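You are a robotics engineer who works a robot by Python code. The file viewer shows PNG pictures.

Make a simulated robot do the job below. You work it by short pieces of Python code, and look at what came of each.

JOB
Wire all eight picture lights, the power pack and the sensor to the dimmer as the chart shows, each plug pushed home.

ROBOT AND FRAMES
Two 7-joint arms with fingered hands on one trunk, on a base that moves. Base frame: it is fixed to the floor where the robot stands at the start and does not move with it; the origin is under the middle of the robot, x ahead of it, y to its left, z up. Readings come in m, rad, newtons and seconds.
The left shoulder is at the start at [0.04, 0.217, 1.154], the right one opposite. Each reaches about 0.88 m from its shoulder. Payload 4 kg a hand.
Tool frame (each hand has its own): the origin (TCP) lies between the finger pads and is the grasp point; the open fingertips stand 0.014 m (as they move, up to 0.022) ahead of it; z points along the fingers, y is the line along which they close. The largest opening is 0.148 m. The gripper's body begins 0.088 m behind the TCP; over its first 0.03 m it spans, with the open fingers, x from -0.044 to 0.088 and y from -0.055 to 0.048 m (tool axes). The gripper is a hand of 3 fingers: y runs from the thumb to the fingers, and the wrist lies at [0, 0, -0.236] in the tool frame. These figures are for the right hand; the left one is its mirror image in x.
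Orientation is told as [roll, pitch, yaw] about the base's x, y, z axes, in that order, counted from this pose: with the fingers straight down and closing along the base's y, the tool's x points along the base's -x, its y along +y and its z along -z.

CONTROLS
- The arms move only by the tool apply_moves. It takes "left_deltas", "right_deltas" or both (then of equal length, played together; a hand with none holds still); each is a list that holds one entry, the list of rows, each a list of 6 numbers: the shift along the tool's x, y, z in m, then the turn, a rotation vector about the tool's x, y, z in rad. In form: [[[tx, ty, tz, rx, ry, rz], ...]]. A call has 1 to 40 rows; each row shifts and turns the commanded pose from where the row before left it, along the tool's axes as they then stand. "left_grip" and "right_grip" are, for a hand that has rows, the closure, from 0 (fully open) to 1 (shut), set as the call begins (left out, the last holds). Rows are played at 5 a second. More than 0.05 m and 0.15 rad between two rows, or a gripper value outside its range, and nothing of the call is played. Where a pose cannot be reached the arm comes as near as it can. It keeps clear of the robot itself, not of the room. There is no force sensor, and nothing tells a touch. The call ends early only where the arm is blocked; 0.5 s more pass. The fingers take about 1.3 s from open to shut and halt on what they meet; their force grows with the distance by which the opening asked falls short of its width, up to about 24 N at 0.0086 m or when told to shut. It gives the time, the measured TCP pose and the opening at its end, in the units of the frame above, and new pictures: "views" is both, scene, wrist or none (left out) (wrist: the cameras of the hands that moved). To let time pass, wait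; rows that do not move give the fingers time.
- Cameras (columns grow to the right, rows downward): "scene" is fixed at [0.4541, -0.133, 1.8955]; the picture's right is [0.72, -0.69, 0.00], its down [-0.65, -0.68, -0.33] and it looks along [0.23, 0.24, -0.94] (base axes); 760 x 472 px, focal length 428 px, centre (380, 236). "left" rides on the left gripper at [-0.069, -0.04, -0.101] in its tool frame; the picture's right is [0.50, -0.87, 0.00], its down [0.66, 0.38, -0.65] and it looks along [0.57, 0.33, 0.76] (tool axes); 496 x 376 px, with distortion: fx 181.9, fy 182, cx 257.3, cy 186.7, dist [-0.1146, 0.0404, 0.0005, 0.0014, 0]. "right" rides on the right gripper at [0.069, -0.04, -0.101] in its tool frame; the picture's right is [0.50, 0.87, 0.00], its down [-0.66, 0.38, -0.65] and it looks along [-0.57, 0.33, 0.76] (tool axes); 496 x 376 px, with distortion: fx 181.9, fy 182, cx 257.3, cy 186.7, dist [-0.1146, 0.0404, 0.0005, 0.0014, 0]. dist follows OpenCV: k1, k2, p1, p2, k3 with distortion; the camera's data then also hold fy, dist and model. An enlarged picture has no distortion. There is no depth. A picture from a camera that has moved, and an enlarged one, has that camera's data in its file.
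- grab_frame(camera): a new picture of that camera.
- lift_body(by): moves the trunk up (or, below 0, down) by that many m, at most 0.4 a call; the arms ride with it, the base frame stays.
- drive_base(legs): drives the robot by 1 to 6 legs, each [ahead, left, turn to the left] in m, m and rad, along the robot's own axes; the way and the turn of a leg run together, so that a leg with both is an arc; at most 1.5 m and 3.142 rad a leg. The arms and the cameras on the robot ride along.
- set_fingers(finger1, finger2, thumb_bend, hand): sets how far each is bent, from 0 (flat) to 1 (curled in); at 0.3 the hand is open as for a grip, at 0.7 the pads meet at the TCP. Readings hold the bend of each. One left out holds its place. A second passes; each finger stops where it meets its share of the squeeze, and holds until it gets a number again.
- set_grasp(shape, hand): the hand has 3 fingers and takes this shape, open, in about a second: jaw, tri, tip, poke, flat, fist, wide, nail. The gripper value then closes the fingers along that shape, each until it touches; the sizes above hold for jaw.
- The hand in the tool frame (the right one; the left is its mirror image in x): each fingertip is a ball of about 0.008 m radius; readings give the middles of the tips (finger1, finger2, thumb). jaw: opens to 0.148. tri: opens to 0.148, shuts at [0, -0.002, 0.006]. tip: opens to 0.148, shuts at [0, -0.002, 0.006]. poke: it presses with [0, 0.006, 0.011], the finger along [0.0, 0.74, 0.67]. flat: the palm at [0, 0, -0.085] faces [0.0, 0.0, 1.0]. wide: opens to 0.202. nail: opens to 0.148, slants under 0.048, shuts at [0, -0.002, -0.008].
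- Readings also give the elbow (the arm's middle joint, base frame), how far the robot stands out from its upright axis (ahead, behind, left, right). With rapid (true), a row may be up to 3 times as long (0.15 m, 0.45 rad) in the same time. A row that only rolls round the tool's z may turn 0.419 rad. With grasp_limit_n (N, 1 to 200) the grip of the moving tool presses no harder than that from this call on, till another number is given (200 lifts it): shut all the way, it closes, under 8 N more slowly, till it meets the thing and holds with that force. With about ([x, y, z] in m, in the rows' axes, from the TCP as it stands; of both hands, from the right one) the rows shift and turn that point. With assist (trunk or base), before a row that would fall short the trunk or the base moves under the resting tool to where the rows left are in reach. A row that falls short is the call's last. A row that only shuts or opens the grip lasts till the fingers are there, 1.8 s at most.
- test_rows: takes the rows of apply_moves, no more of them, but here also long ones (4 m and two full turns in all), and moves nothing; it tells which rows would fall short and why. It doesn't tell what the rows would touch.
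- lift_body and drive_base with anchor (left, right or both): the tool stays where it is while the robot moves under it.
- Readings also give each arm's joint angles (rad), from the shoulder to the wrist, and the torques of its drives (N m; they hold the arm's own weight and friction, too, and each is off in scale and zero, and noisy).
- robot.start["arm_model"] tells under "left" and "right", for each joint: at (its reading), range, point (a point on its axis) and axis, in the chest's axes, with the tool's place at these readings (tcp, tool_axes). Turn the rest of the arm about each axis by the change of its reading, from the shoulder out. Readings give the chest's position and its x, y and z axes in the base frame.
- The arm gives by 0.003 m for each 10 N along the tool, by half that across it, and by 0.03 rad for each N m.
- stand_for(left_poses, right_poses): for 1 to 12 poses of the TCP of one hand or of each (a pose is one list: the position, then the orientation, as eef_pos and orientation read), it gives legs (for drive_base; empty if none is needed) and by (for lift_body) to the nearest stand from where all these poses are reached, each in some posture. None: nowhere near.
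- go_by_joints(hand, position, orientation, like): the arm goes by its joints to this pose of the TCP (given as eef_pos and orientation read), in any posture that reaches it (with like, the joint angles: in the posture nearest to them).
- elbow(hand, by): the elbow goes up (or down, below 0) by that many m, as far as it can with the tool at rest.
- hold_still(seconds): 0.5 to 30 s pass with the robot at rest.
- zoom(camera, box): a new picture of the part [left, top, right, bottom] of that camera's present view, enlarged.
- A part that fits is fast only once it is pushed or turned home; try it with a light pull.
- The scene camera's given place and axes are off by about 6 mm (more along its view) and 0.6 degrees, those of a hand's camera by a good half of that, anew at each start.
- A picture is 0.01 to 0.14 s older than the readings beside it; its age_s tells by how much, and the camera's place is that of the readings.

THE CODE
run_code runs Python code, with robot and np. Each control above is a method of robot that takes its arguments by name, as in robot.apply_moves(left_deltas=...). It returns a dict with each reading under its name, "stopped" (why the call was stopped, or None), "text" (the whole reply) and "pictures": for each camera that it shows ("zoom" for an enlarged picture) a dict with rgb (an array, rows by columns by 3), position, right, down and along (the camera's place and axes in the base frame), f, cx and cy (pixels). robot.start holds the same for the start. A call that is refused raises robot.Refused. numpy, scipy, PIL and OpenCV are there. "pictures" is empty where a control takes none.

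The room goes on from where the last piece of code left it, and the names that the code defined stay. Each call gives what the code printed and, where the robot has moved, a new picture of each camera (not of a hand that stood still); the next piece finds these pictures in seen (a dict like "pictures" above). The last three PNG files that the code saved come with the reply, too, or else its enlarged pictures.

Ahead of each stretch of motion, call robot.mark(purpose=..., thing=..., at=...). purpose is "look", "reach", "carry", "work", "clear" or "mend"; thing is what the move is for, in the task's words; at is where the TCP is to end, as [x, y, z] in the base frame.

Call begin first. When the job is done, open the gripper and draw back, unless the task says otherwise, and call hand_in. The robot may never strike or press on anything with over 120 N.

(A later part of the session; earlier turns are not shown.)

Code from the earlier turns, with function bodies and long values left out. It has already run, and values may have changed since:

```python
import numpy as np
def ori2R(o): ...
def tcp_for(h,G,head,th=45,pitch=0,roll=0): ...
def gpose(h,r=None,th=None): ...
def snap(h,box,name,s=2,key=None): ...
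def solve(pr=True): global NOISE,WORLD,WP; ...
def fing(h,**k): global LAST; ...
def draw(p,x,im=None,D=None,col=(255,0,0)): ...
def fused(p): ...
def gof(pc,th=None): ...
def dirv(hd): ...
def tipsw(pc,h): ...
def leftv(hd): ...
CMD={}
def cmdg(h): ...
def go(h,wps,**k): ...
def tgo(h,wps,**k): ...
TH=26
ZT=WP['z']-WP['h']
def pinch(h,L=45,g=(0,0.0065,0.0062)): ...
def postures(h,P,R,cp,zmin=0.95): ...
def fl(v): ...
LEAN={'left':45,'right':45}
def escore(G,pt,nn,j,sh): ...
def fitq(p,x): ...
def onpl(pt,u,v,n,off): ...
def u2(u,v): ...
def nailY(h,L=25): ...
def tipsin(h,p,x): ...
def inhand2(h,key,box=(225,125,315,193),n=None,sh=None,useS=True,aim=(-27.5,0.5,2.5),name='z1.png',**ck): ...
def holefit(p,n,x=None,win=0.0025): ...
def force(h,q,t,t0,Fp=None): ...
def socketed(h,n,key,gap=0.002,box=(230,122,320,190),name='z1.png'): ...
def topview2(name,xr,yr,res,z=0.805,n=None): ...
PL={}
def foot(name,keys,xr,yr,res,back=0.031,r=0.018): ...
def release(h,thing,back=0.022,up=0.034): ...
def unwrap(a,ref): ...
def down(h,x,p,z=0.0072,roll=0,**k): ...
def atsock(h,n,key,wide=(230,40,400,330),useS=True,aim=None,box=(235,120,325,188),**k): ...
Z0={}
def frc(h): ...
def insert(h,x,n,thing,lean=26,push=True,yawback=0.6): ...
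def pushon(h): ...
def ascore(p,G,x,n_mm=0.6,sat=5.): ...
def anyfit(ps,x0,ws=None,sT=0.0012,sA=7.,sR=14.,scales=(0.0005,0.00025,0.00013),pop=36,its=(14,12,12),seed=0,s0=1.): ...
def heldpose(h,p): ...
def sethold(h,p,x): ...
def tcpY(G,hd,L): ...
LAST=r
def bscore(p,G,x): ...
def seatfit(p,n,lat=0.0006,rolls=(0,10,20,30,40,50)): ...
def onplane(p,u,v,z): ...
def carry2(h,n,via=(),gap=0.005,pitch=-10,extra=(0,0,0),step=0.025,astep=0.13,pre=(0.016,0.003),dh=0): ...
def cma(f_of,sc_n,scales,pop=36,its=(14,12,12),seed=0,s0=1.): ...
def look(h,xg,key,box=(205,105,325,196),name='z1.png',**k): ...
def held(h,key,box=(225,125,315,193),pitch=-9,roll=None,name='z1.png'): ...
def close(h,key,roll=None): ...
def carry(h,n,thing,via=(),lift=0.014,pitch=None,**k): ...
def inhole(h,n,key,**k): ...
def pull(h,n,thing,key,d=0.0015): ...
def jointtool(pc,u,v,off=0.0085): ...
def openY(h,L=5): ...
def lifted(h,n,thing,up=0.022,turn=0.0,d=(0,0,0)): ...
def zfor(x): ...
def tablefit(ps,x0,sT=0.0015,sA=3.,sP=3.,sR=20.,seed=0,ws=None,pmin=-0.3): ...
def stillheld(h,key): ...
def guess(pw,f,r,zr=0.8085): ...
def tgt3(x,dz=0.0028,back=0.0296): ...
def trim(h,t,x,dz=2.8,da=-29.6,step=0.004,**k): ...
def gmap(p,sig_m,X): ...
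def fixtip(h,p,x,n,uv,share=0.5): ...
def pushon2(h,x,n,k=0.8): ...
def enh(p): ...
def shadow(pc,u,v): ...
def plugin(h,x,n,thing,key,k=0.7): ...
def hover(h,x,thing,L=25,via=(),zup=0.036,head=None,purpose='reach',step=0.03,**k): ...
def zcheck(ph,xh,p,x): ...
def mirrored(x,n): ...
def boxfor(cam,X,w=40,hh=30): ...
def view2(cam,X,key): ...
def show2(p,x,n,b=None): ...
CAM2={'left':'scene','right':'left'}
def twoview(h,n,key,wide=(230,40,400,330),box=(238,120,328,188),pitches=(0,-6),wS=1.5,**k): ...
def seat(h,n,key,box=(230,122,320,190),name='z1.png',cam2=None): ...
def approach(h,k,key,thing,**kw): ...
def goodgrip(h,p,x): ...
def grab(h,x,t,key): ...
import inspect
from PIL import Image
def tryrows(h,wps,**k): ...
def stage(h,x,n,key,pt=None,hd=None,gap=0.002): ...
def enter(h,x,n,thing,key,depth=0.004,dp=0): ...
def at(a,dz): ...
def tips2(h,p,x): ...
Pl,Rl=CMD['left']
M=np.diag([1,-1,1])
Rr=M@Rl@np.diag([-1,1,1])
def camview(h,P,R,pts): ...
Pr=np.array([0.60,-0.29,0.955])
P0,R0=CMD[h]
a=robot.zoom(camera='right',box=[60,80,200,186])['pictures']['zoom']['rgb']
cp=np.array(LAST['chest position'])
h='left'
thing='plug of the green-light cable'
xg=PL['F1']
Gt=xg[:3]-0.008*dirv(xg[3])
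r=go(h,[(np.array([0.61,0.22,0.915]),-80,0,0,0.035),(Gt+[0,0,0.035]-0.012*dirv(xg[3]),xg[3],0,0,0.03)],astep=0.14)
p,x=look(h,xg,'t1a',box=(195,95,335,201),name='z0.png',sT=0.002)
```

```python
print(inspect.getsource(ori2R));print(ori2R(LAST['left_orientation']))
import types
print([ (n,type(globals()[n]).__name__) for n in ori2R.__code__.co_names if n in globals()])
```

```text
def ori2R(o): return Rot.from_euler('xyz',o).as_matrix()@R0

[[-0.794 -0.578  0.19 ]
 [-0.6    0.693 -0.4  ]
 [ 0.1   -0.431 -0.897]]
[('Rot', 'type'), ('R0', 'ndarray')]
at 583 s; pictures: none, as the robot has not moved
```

```python
R0=np.diag([-1.,1,-1])
import dis
mine={'P0','Pr','Rr','M','Pl','Rl','w','u','W_','G0','e0','d','m','a','b','c','s','f','G','e','P','R','Tn','xx','q','cp','hd','pt','Ft','off','Gm','em','Gc','ec','src','tip','im','ims','k','xy','xj','Gj','xg','G1','Gt','r','t','p','x','ok','thing','at','stage','enter','tips2','tryrows','camview','ES','p2','x2'}
def gl(co):
    out={i.argval for i in dis.get_instructions(co) if i.opname=='LOAD_GLOBAL'}
    for c_ in co.co_consts:
        if hasattr(c_,'co_code'):out|=gl(c_)
    return out
for n_,f_ in list(globals().items()):
    if isinstance(f_,types.FunctionType) and f_.__globals__ is globals():
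        g_=gl(f_.__code__)&mine
        if g_:print(n_,g_)
print(gpose(h),cmdg(h))
p,x=look(h,xg,'t1a',box=(195,95,335,201),name='z0.png',sT=0.002);tipsin(h,p,x)
p2,x2=look(h,PL['F2'],'t1b',box=(195,95,335,201),name='z1.png',sT=0.002)
```

```text
j5 {'cp'}
u2 {'pt'}
twoview {'ES'}
at {'off', 'u', 'x'}
tips2 {'Tn'}
(array([0.696, 0.088, 0.852]), array([-145.52 ,    0.213,    0.   ])) (array([0.698, 0.09 , 0.853]), array([-145.92,    0.  ,    0.  ]))
hand plug [0.6805, 0.0778, 0.8074, -142.3277, 0.5954, -14.947] [[207], [207]] vs guess [-0.6 -1.1  0.   3.6  0.6 -0. ]
tips in plug frame [[-18.4, 11.4, 43.9], [-19.8, -8.2, 44.0]]
hand plug [0.6955, 0.0609, 0.8074, -118.0303, 0.0381, -9.7736] [[221], [220]] vs guess [ 0.6 -0.4  0.   0.4  0.  -0. ]
at 583 s; pictures: z0.png, z1.png
```

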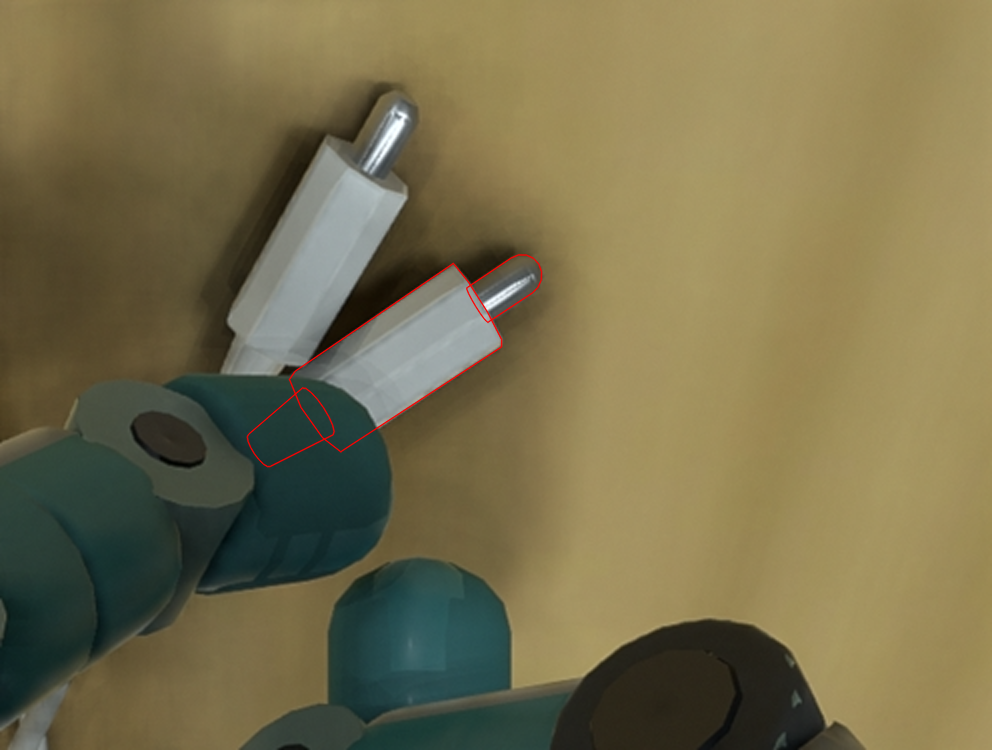

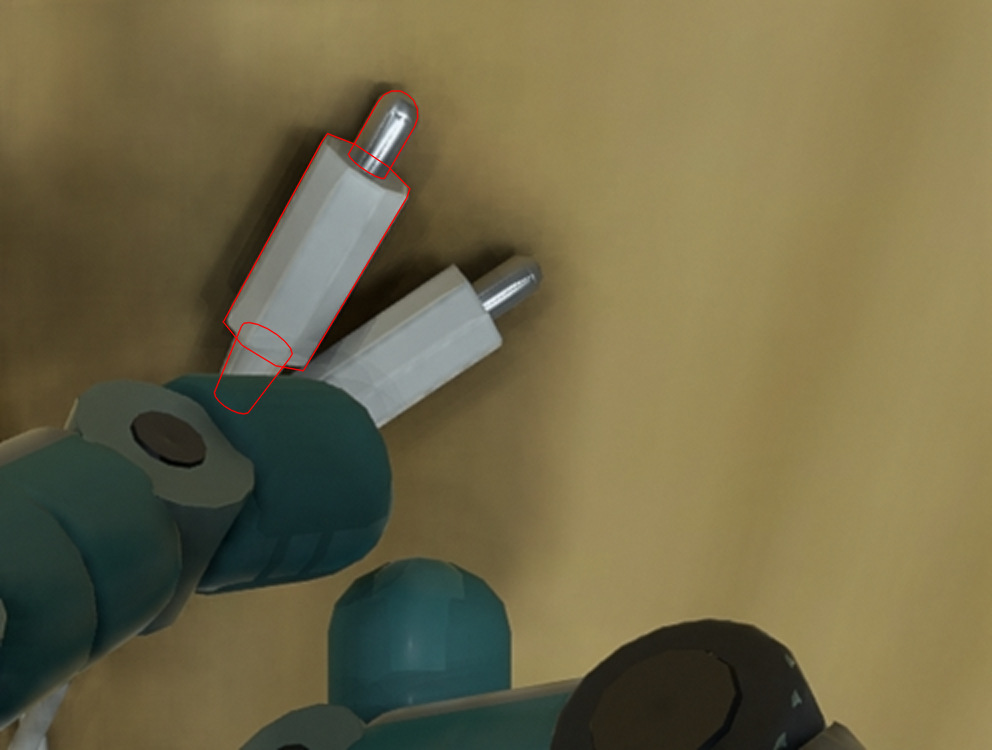

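```python
PL['F1']=x.copy();PL['F2']=x2.copy()
Gc,ec=cmdg(h);Gm,em=gof(p);off=0.6*(Gc-Gm);off[2]=0.0003
Gt=x[:3]-0.007*dirv(x[3])-0.0005*leftv(x[3])+off;Gt[2]=ZT+0.0152+off[2];Z0[h]=np.array(LAST[h+'_joint torques'])
r=go(h,[(Gt+[0,0,0.012],x[3],0,0,0.012),(Gt+[0,0,0.003],x[3],0,0,0.005),(Gt,x[3],0,0,0.002)]);frc(h);print(r[h+'_fingertips'])
p=fused(snap(h,(205,115,325,206),'z0.png',s=2,key='t2'));tipsin(h,p,x);Image.fromarray(draw(p,x)).save('z0.png')
```

```text
t 585.2 left stop None G [0.688 0.082 0.816] hpr [-142.3    0.2   -0.2] meas-cmd mm [ 0.8 -1.6 -1.1] [ 0.02  0.21 -0.17] q [ 1.83  0.29 -2.04  1.35 -1.55  1.49 -2.  ] tq [17.7  0.7  5.4 -2.6  0.1 -0.   0.1]
force [-0.1 -0.8 -2.2]
[[-0.01, 0.0052, 0.0056], [0.0101, 0.0059, 0.0053], [0.0004, 0.0278, -0.0402]]
tips in plug frame [[-7.2, 10.4, 8.1], [-7.9, -9.7, 8.4]]
at 585 s; pictures: scene, left, z0.png
```

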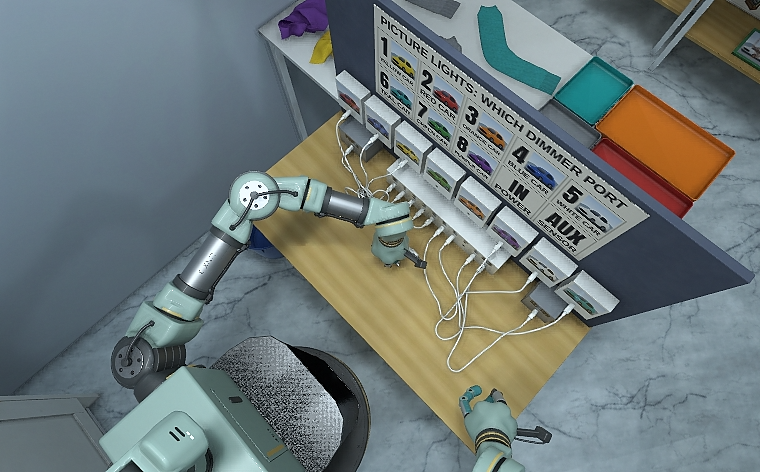

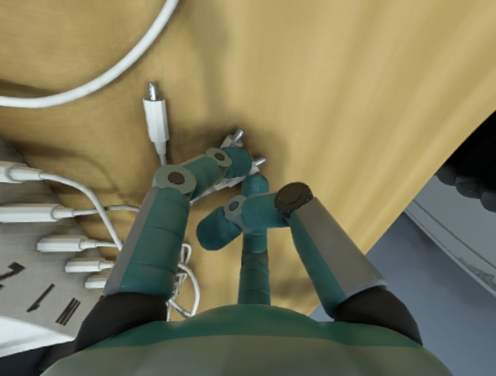

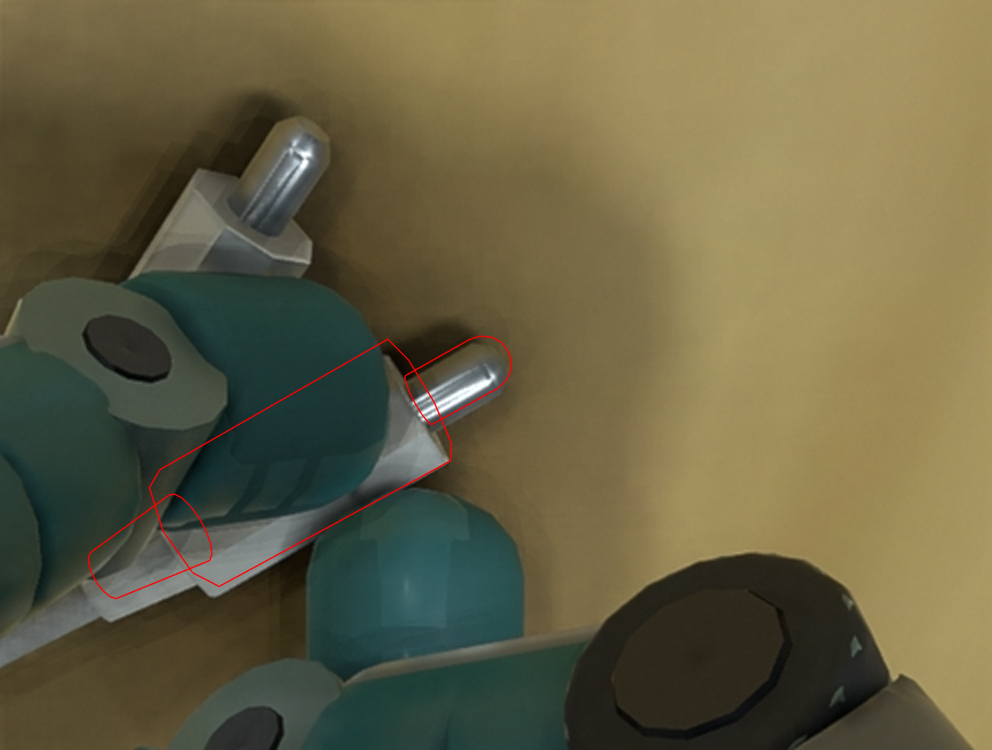

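```python
G,e=cmdg(h);Ge=np.array([0.641,0.107,G[2]-0.0012])
robot.mark(purpose='work',thing='slide the '+thing+' clear of its neighbour',at=fl(tcp_for(h,Ge,-134,TH)[0]))
r=go(h,[(G-0.006*leftv(e[0])+[0,0,-0.001],e[0],0,0,0.004),(Ge,-134,0,0,0.009)]);frc(h);print(r[h+'_fingertips'])
xg=x.copy();xg[:2]=Ge[:2]+0.007*dirv(-140)[:2];xg[3]=-140
p=fused(snap(h,(185,95,345,216),'z0.png',s=2,key='t3'));Image.fromarray(draw(p,xg)).save('z0.png')
b=view2('right',xg[:3],'t3r');Image.fromarray(b['rgb']).save('z1.png')
```

```text
t 587.6 left stop None G [0.64  0.106 0.812] hpr [-133.8    0.4   -0.2] meas-cmd mm [-0.8 -0.7 -3.8] [ 0.17  0.39 -0.23] q [ 1.88  0.41 -2.06  1.63 -1.59  1.4  -1.68] tq [17.6  0.4  5.9 -2.4  0.2 -0.   0.2]
force [-0.3 -1.4 -1.8]
[[-0.0082, 0.004, 0.0049], [0.0178, 0.0049, 0.0059], [-0.0005, 0.0271, -0.0412]]
at 588 s; pictures: scene, left, z0.png, z1.png
```

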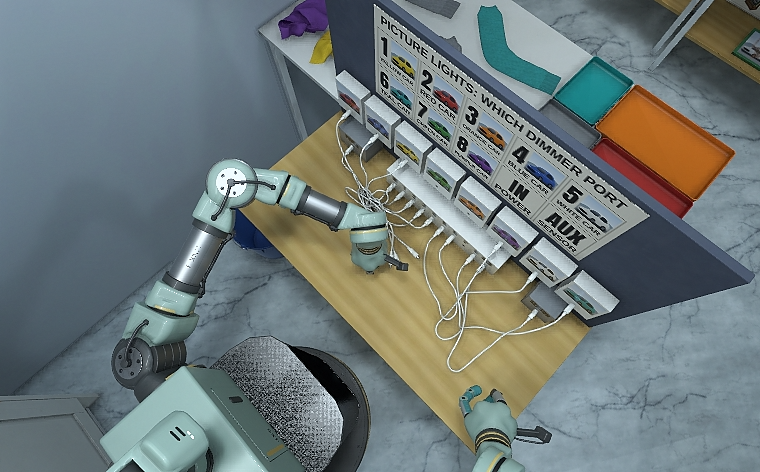

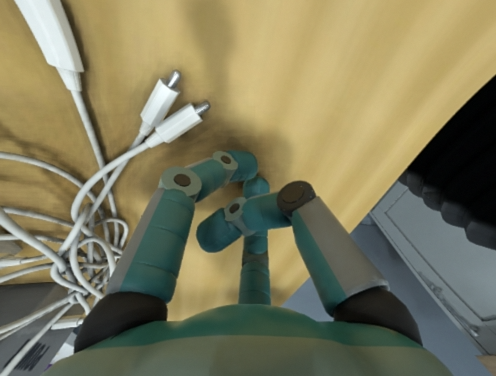

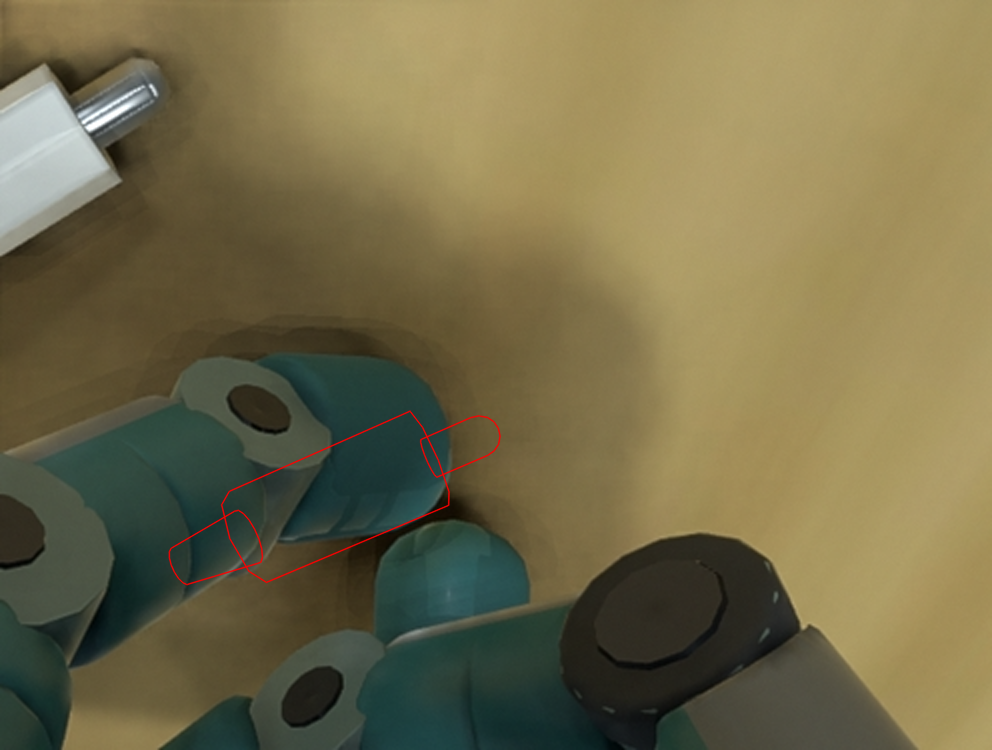

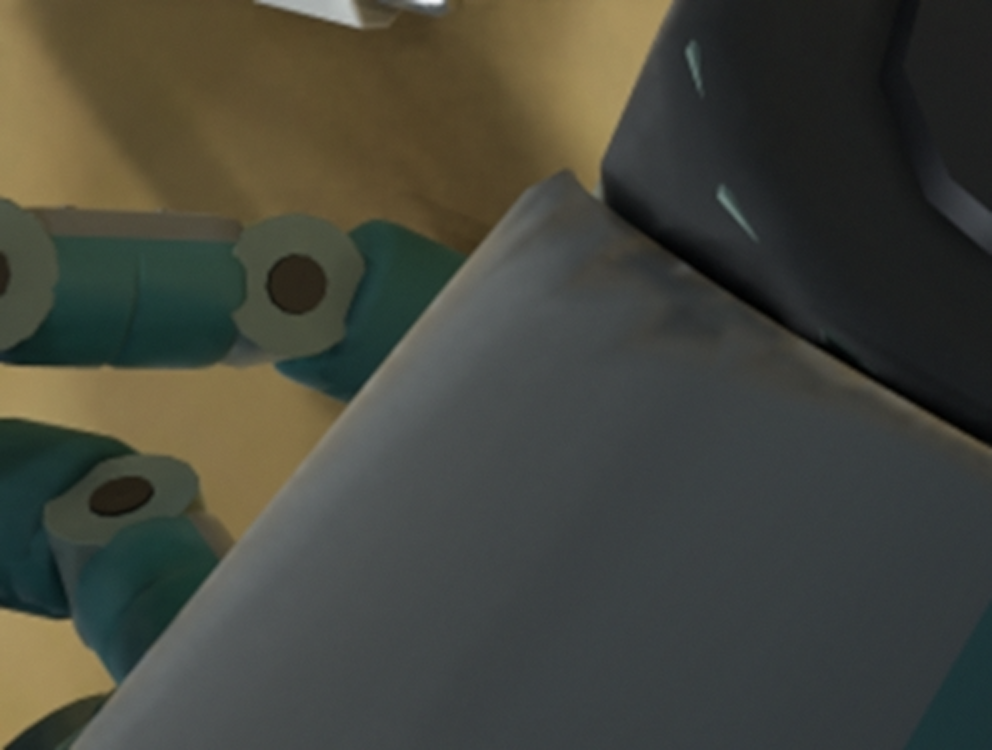

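```python
def lookat(h,xg,key,w=60,name='z1.png',**k):
    c=boxfor(h,xg[:3]-0.012*dirv(xg[3]),w=2*w)
    p=fused(snap(h,c,None,s=2,key=key));R_=[tablefit([p],np.array(xg,float),seed=s,**k) for s in(0,1,2)];x,q=max(R_,key=lambda a:a[1][0])
    print('hand plug',x.round(4).tolist(),[a[1] for a in R_],'vs guess',((x-xg)*[1e3,1e3,1e3,1,1,0]).round(1))
    if name:Image.fromarray(draw(p,x)).save(name)
    return p,x
p,x=lookat(h,PL['F1']+[0,0.002,0,-5,0,0],'t4a',w=55,name='z0.png',sT=0.004)
p2,x2=lookat(h,PL['F2'],'t4b',w=55,name='z1.png',sT=0.003)
print(gof(p),cmdg(h),LAST['left_eef_pos'])
```

```text
Traceback (most recent call last):
  File "code312", line 7, in <module>
    p,x=lookat(h,PL['F1']+[0,0.002,0,-5,0,0],'t4a',w=55,name='z0.png',sT=0.004)
        ~~~~~~^^^^^^^^^^^^^^^^^^^^^^^^^^^^^^^^^^^^^^^^^^^^^^^^^^^^^^^^^^^^^^^^^
  File "code312", line 3, in lookat
    p=fused(snap(h,c,None,s=2,key=key));R_=[tablefit([p],np.array(xg,float),seed=s,**k) for s in(0,1,2)];x,q=max(R_,key=lambda a:a[1][0])
            ~~~~^^^^^^^^^^^^^^^^^^^^^^
  File "code19", line 4, in snap
    p=zoomup(h,box,name,s=s);p['hand']=h
  File "code5", line 3, in zoomup
    r=robot.zoom(camera=cam,box=[int(round(b)) for b in box])
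Refused: -115 is not a number from 0 to 496
at 588 s; pictures: none, as the robot has not moved
```

```python
p=fused(snap(h,(120,62,240,153),None,s=2,key='t4'))
out=[]
for xg in(PL['F1']+[0,0.002,0,-5,0,0],PL['F2']):
    R_=[tablefit([p],np.array(xg,float),seed=s_,sT=0.004) for s_ in(0,1,2)];xx,q=max(R_,key=lambda a:a[1][0]);out.append(xx);print(xx.round(4),[a[1] for a in R_])
im=draw(p,out[0]);im=draw(dict(p,rgb=im),out[1]);Image.fromarray(im).save('z0.png')
print(gof(p),cmdg(h),LAST['left_eef_pos'])
```

```text
[   0.68     0.072    0.807 -136.68     7.739    4.251] [[236], [236], [238]]
[   0.696    0.061    0.807 -116.788    1.056    4.716] [[233], [233], [233]]
(array([0.641, 0.105, 0.812]), array([-133.862,    0.402,   -0.198])) (array([0.641, 0.107, 0.816]), array([-134.,    0.,    0.])) [0.6363, 0.1023, 0.8184]
at 588 s; pictures: z0.png
```

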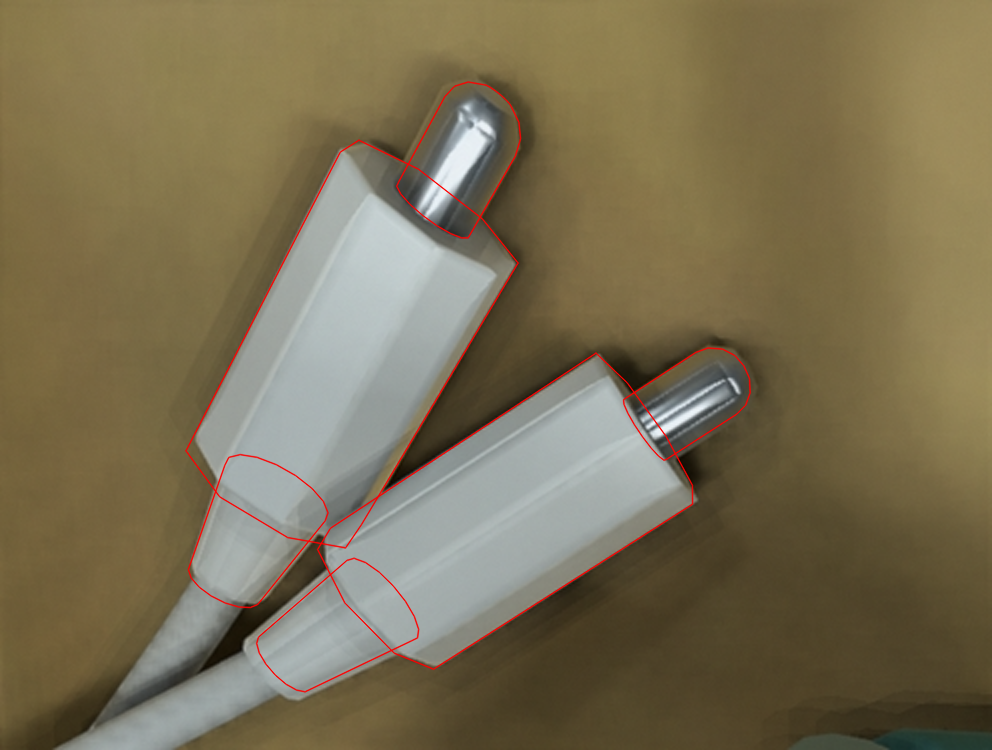

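```python
PL['F1'],PL['F2']=out[0].copy(),out[1].copy()
robot.mark(purpose='mend',thing=thing,at=fl(np.r_[PL['F1'][:2],0.817]))
r=fing(h,finger1=0.64,finger2=0.64);print(r[h+'_fingertips'])
LEAN[h]=6;pinch(h,6,g=(0,0.0089,0.0058))
x=PL['F1'].copy();hh=-142.
def lt(a,l,z,hd=hh):
    """grip point such that the left fingertip stands at (along, left, height) in F1's frame"""
    G=x[:3]+dirv(x[3])*a*1e-3+leftv(x[3])*l*1e-3-leftv(hd)*0.0157;G[2]=ZT+z*1e-3+0.001;return G
G,e=cmdg(h);print(G,e);Z0[h]=np.array(LAST[h+'_joint torques'])
r=go(h,[(lt(12,-15,25),-138,0,0,0.014),(lt(8,11.5,23),hh,0,0,0.012),(lt(7,11.5,13),hh,0,0,0.004)]);frc(h);print(r[h+'_fingertips'])
p=fused(snap(h,(185,105,325,211),None,s=2,key='t5'));tipsin(h,p,x);Image.fromarray(draw(p,x)).save('z0.png')
```

```text
bend [0.64, 0.64, 1.0] r [0.019 0.018 0.028] z [ 0.006  0.006 -0.039] pair dist 0.051
[[-0.0166, 0.0099, 0.0057], [0.0158, 0.0095, 0.0062], [-0.0003, 0.0279, -0.0392]]
[0.643 0.109 0.816] [-134.    0.    0.]
t 591.2 left stop None G [0.672 0.071 0.812] hpr [-141.9    0.4    0.2] meas-cmd mm [-1.   0.2 -3.7] [0.15 0.39 0.23] q [ 1.84  0.28 -2.04  1.43 -1.55  1.45 -1.9 ] tq [18.9  1.7  5.9 -2.1  0.  -0.1  0.2]
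force [0.2 0.5 1. ]
[[-0.0166, 0.0099, 0.0057], [0.0158, 0.0095, 0.0062], [0.0001, 0.0278, -0.0375]]
tips in plug frame [[7.0, 12.3, 5.3], [4.6, -20.0, 4.4]]
at 591 s; pictures: scene, left, z0.png
```

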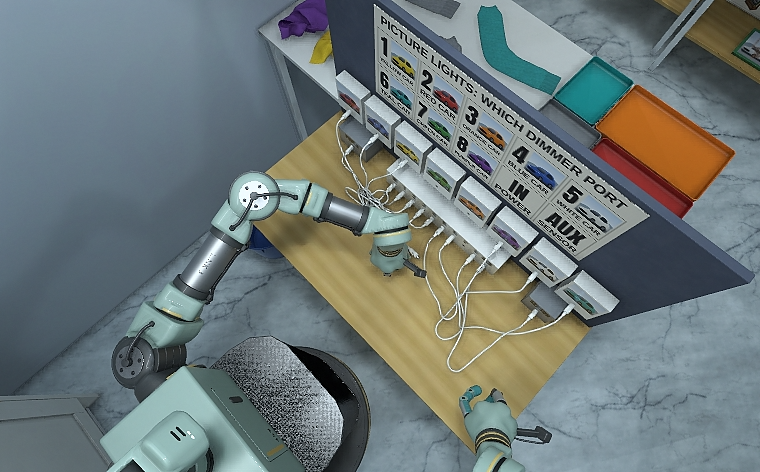

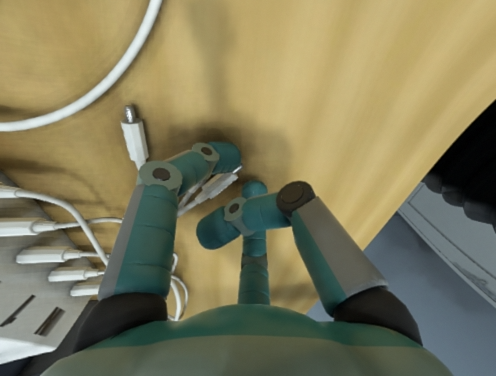

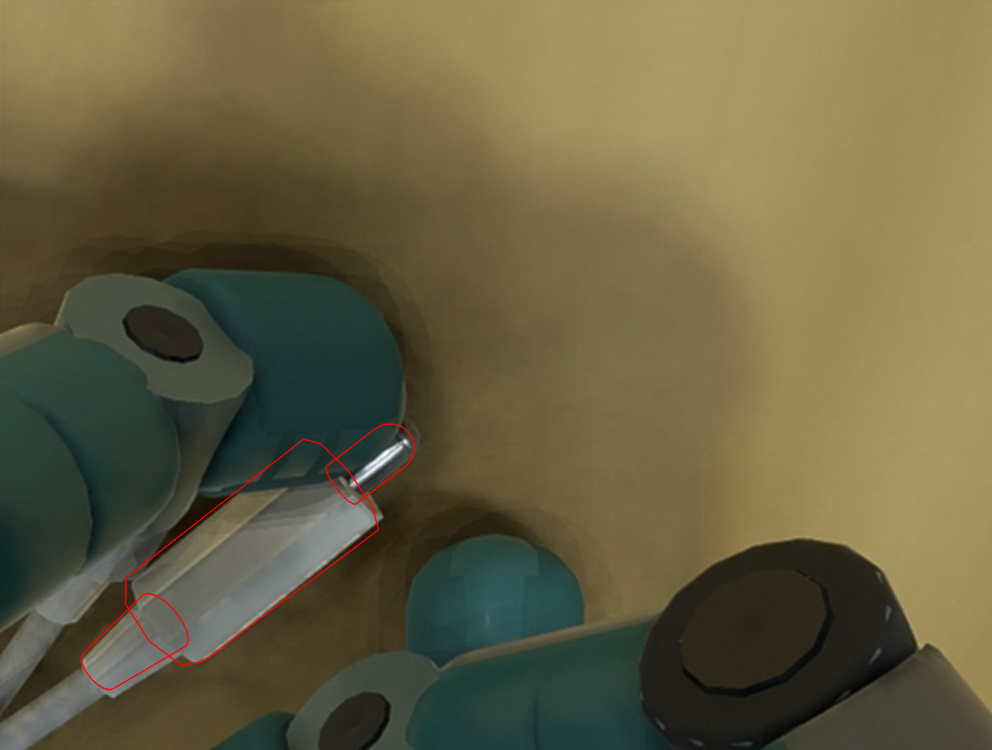

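```python
r=go(h,[(lt(6,2,13,-144),-144,0,0,0.005),(lt(-2,-6,13,-147),-147,0,0,0.005),(lt(-12,-13,13,-150),-150,0,0,0.005)]);frc(h);print(r[h+'_fingertips'])
p=fused(snap(h,(175,105,315,211),None,s=2,key='t6'));tipsin(h,p,x);Image.fromarray(draw(p,x)).save('z0.png')
b=view2('right',x[:3]-0.01*dirv(x[3]),'t6r');Image.fromarray(b['rgb']).save('z1.png')
```

```text
t 593.1 left stop None G [0.672 0.102 0.813] hpr [-149.8    0.4   -0.1] meas-cmd mm [-0.3 -1.7 -2.1] [ 0.18  0.44 -0.11] q [ 1.86  0.35 -2.06  1.46 -1.56  1.46 -2.08] tq [18.6  0.5  5.8 -2.6  0.1  0.   0.2]
force [-0.1  0.5  0.9]
[[-0.0167, 0.01, 0.0066], [0.0158, 0.0095, 0.0062], [0.0, 0.0289, -0.0385]]
tips in plug frame [[-11.6, -10.5, 3.0], [-18.5, -42.3, 2.6]]
at 593 s; pictures: scene, left, z0.png, z1.png
```

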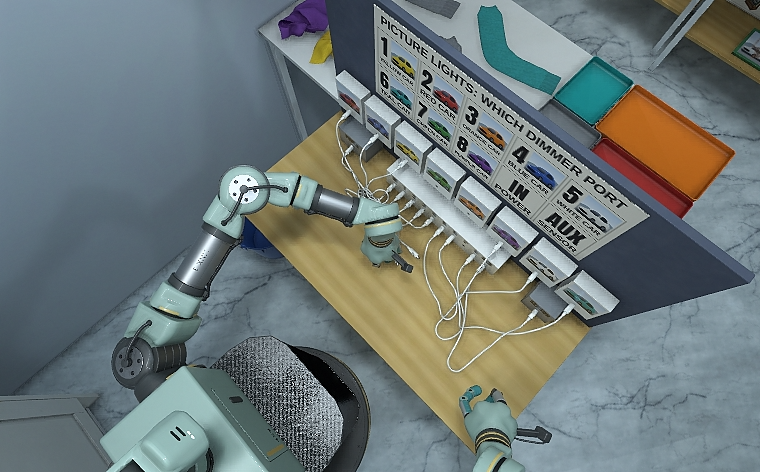

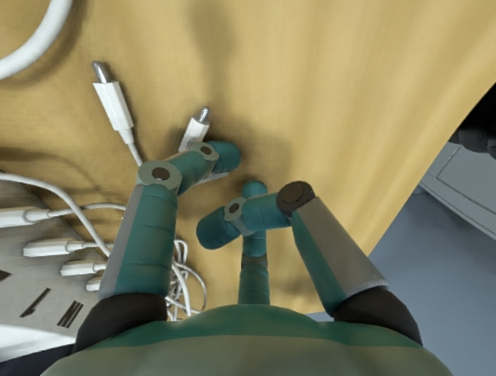

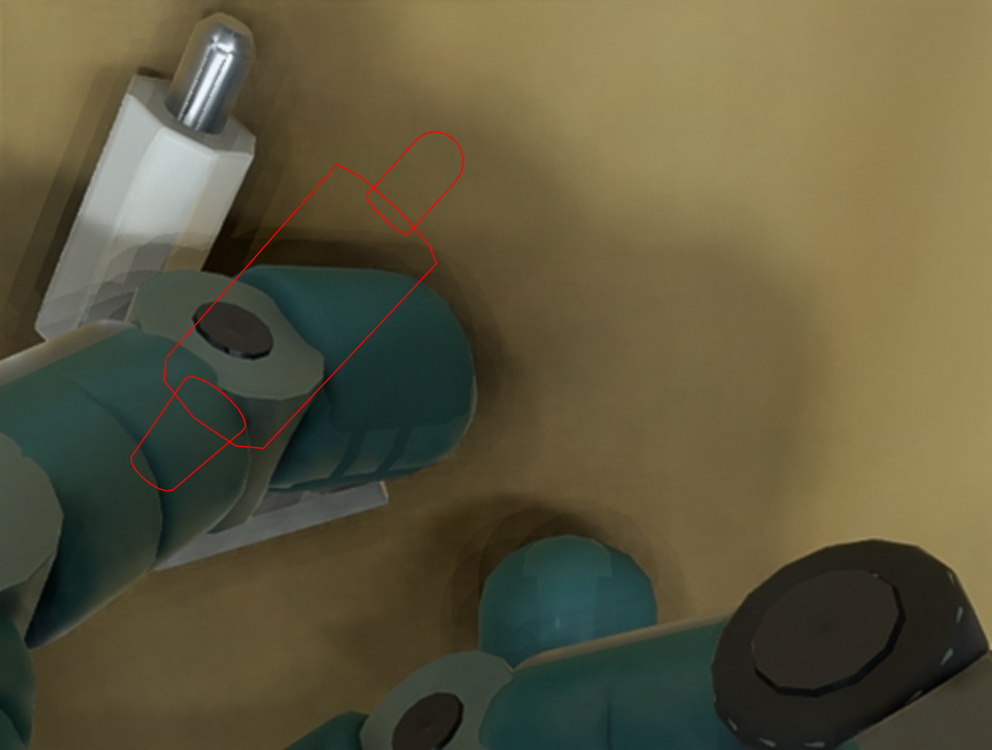

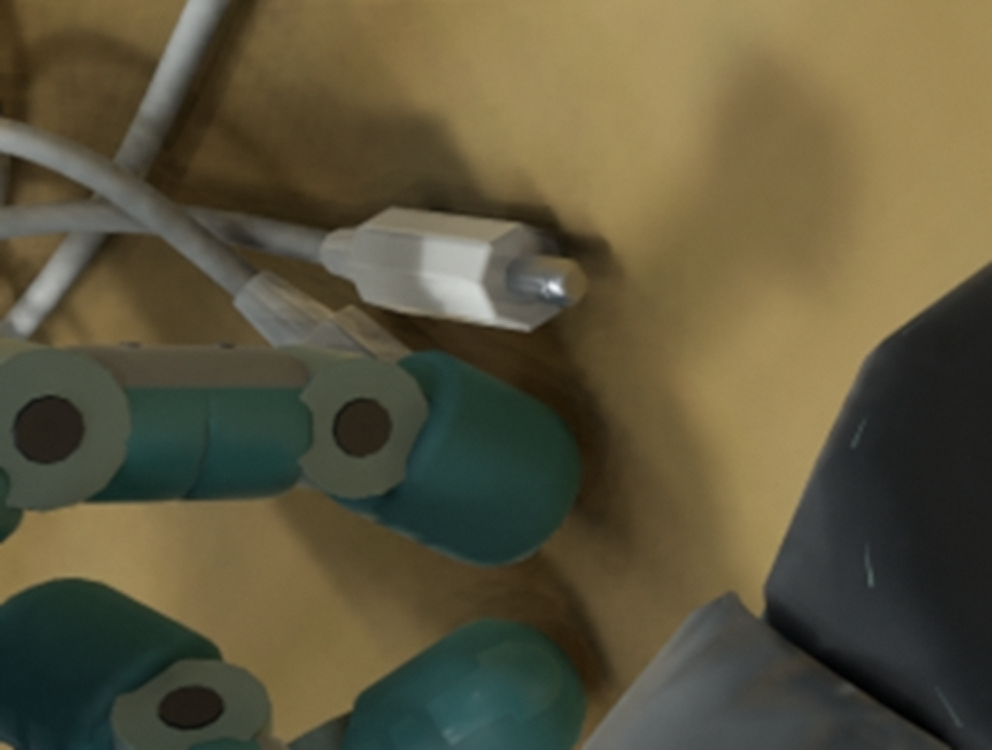

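```python
R_=[tablefit([p],np.array(PL['F2'],float),seed=s_,sT=0.003) for s_ in(0,1)];x2,q=max(R_,key=lambda a:a[1][0]);print('F2',x2.round(4),q)
R_=[tablefit([b],x2.copy(),seed=s_,sT=0.003) for s_ in(0,1)];x2r,q=max(R_,key=lambda a:a[1][0]);print('F2 right cam',x2r.round(4),q)
b['position']=b['position']+np.r_[(x2-x2r)[:2],0]
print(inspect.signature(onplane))
for uv in[(387,503),(160,570)]:print(onplane(p,uv,ZT+0.007))
for uv in[(250,288),(330,330)]:print([onplane(b,uv,ZT+z_).round(4) for z_ in(0.006,0.010,0.014)])
print(tipsw(p,h).round(4))
```

```text
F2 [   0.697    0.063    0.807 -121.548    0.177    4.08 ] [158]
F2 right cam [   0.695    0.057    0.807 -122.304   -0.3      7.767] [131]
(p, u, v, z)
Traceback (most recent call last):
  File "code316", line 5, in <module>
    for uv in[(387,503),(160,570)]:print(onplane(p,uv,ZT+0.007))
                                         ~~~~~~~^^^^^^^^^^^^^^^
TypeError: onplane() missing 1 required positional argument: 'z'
at 593 s; pictures: none, as the robot has not moved
```

```python
for uv in[(387,503),(160,570)]:print(onplane(p,*uv,ZT+0.007).round(4))
for uv in[(250,288),(330,330)]:print([onplane(b,*uv,ZT+z_).round(4).tolist() for z_ in(0.006,0.010,0.014)])
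print(tipsw(p,h).round(4))
A_=onplane(p,387,503,ZT+0.007);B_=onplane(p,160,570,ZT+0.009);hd_=np.degrees(np.arctan2(*(A_-B_)[[1,0]]));xg=np.r_[A_+0.006*leftv(hd_),hd_,8,0];xg[2]=ZT+0.006;print(xg)
best=None
for s_ in range(3):
    xx,q=tablefit([p,b],xg,seed=s_,sT=0.002)
    if best is None or sum(q)>sum(best[1]):best=(xx,q)
xx=best[0];print(best);tipsin(h,p,xx)
Image.fromarray(np.hstack([draw(p,xx)[:750],draw(b,xx)[:750]])).save('z0.png')
```

```text
[0.683 0.104 0.808]
[0.709 0.112 0.808]
[[0.7223, 0.1155, 0.8074], [0.7203, 0.1076, 0.8114], [0.7183, 0.0997, 0.8154]]
[[0.7112, 0.106, 0.8074], [0.7094, 0.0982, 0.8114], [0.7075, 0.0905, 0.8154]]
[[0.681 0.087 0.812]
 [0.664 0.115 0.812]
 [0.693 0.113 0.855]]
[   0.685    0.098    0.807 -166.422    8.       0.   ]
(array([   0.685,    0.098,    0.807, -170.548,   10.624,   10.509]), [66, 22])
tips in plug frame [[4.2, 9.9, 5.4], [15.9, -20.3, 8.1]]
at 593 s; pictures: z0.png
```

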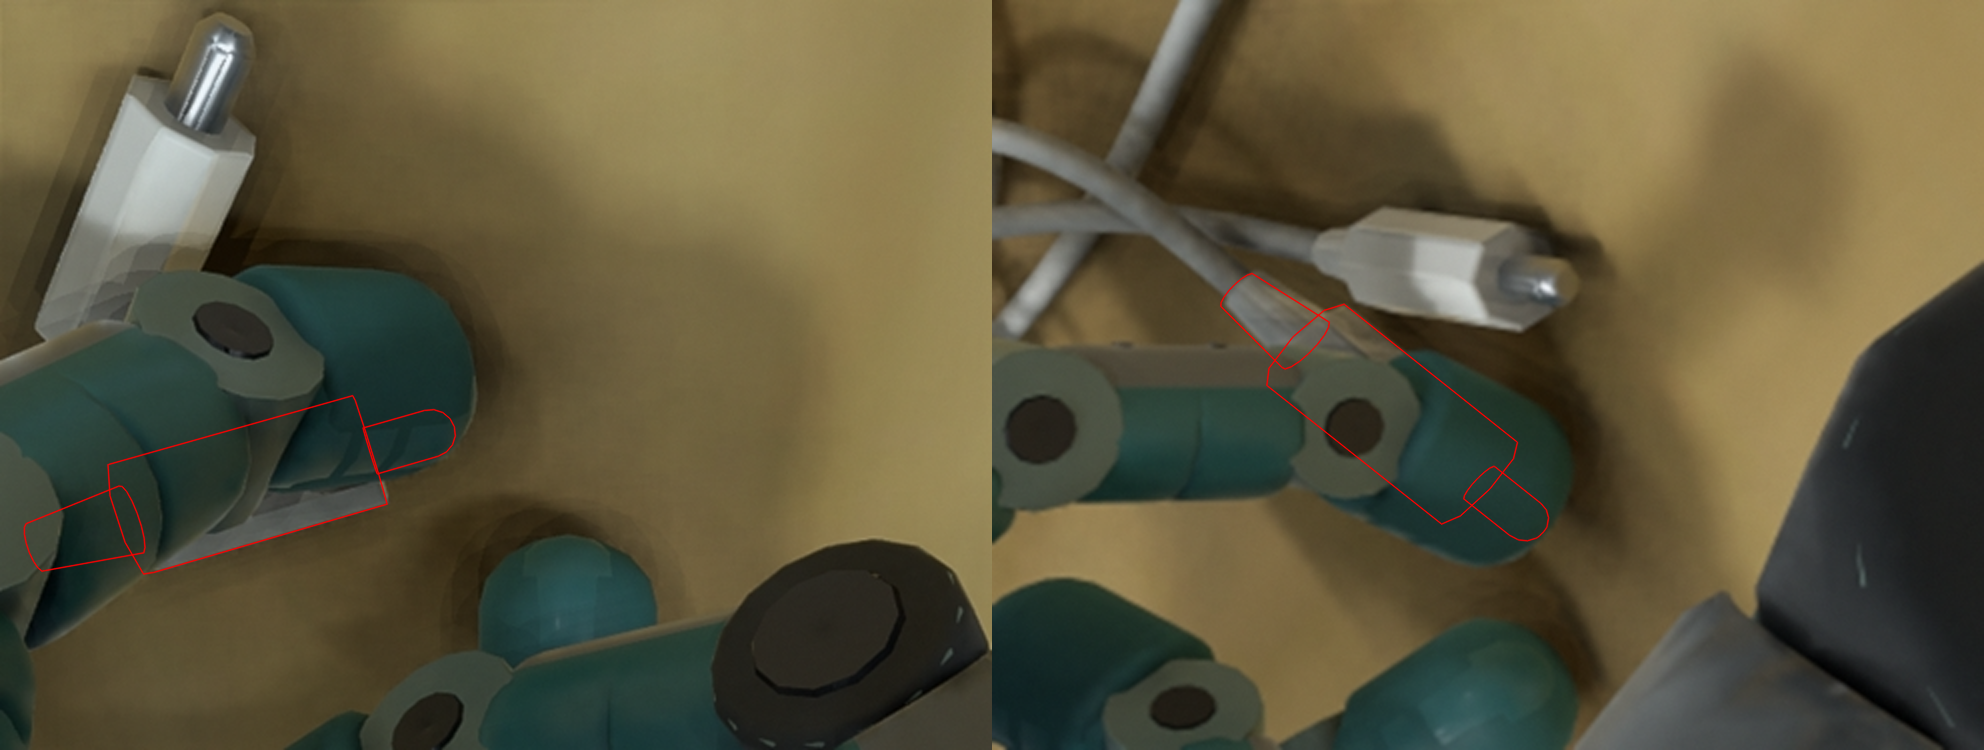

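```python
G,e=cmdg(h);Lt=G+leftv(e[0])*0.0162;hd=-167.
Gn=Lt-leftv(hd)*0.0162+leftv(hd)*0.003+[0,0,-0.0017]
r=go(h,[(Gn,hd,0,0,0.004)],astep=0.1);frc(h)
p=fused(snap(h,(185,115,305,206),None,s=2,key='t7'));b=view2('right',xx[:3]-0.01*dirv(xx[3]),'t7r');b['position']=b['position']+np.r_[(x2-x2r)[:2],0]
tipsin(h,p,xx);print(tipsw(p,h)[:2,2]-ZT)
Image.fromarray(np.hstack([draw(p,xx)[:750],draw(b,xx)[:750]])).save('z0.png')
```

```text
t 594.3 left stop None G [0.677 0.1   0.811] hpr [-166.7    0.1   -0.3] meas-cmd mm [-0.6 -1.8 -3.1] [ 0.28  0.1  -0.29] q [ 1.86  0.32 -2.08  1.42 -1.56  1.5  -2.41] tq [19.2  1.   5.6 -2.2 -0.   0.1  0.1]
force [-0.1  1.1  1.3]
tips in plug frame [[5.7, 12.9, 2.5], [7.1, -19.8, 3.3]]
[0.007 0.008]
at 594 s; pictures: scene, left, z0.png
```

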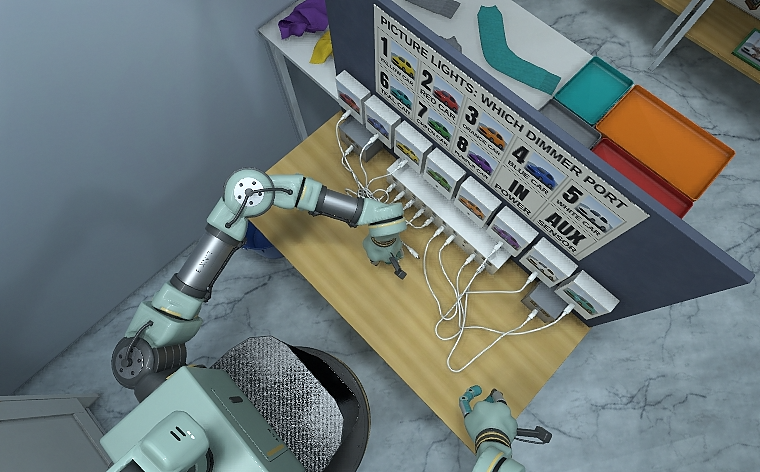

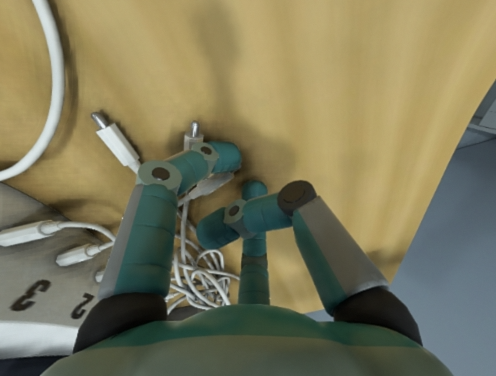

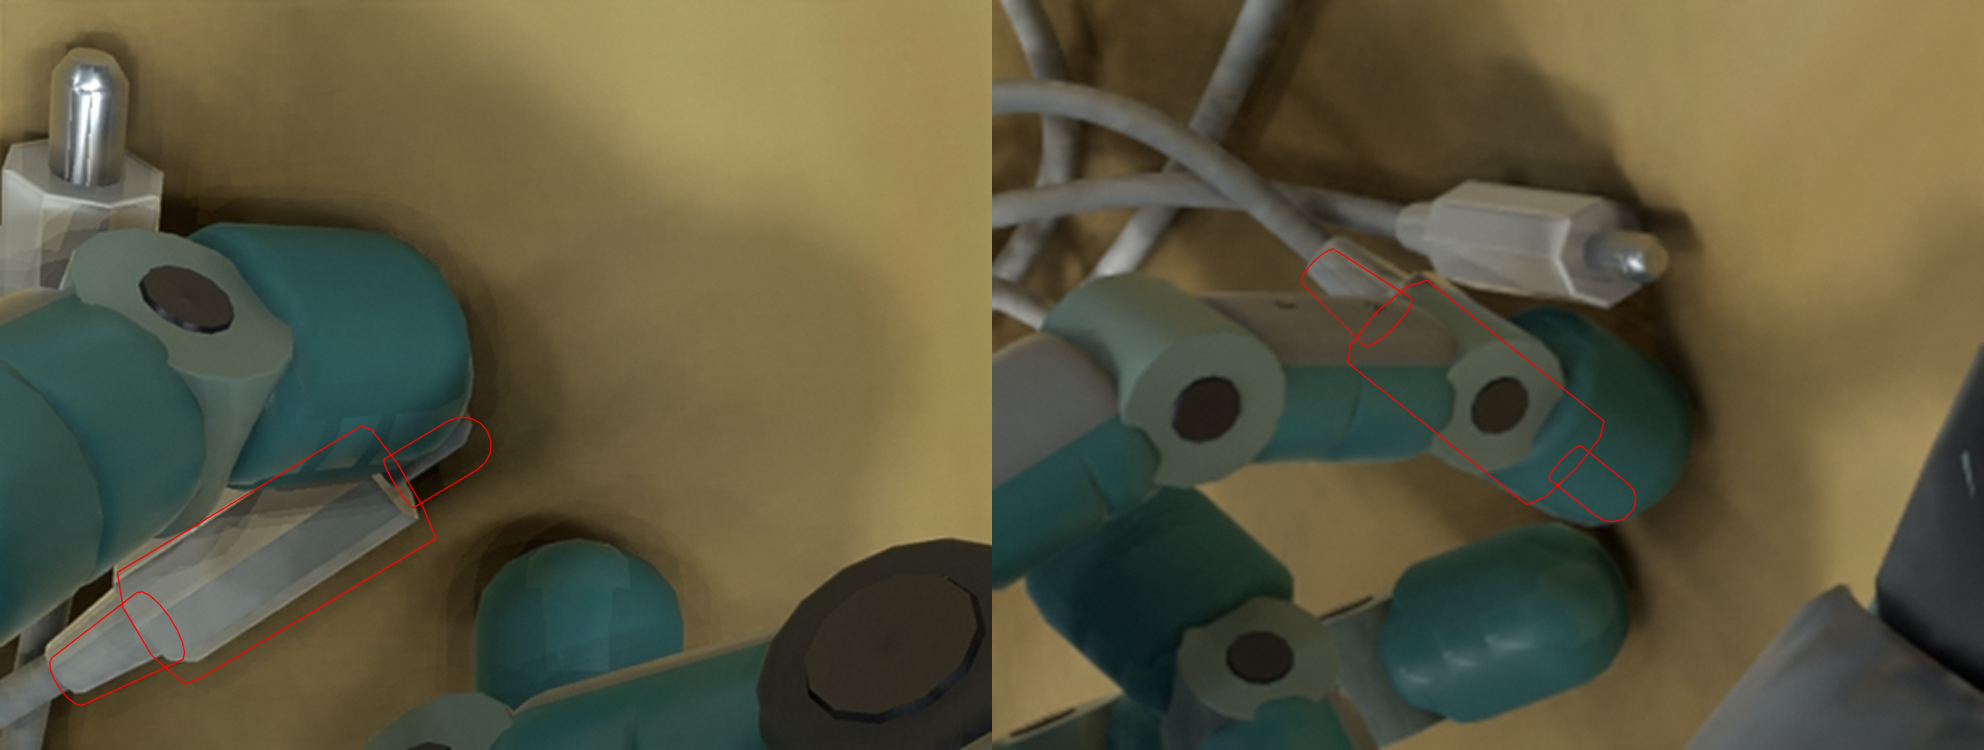

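```python
r=fing(h,finger1=0.715,finger2=0.715);print(r[h+'_fingertips']);frc(h)
p=fused(snap(h,(185,115,305,206),None,s=2,key='t8'));b=view2('right',xx[:3]-0.01*dirv(xx[3]),'t8r');b['position']=b['position']+np.r_[(x2-x2r)[:2],0]
Image.fromarray(np.hstack([p['rgb'][:750],b['rgb'][:750]])).save('z0.png')
```

```text
bend [0.71, 0.71, 1.0] r [0.006 0.007 0.028] z [ 0.005  0.005 -0.04 ] pair dist 0.0513
[[-0.0051, 0.0034, 0.005], [0.006, 0.0033, 0.0051], [0.0006, 0.028, -0.0397]]
force [-0.   0.8  1.1]
at 596 s; pictures: scene, z0.png
```

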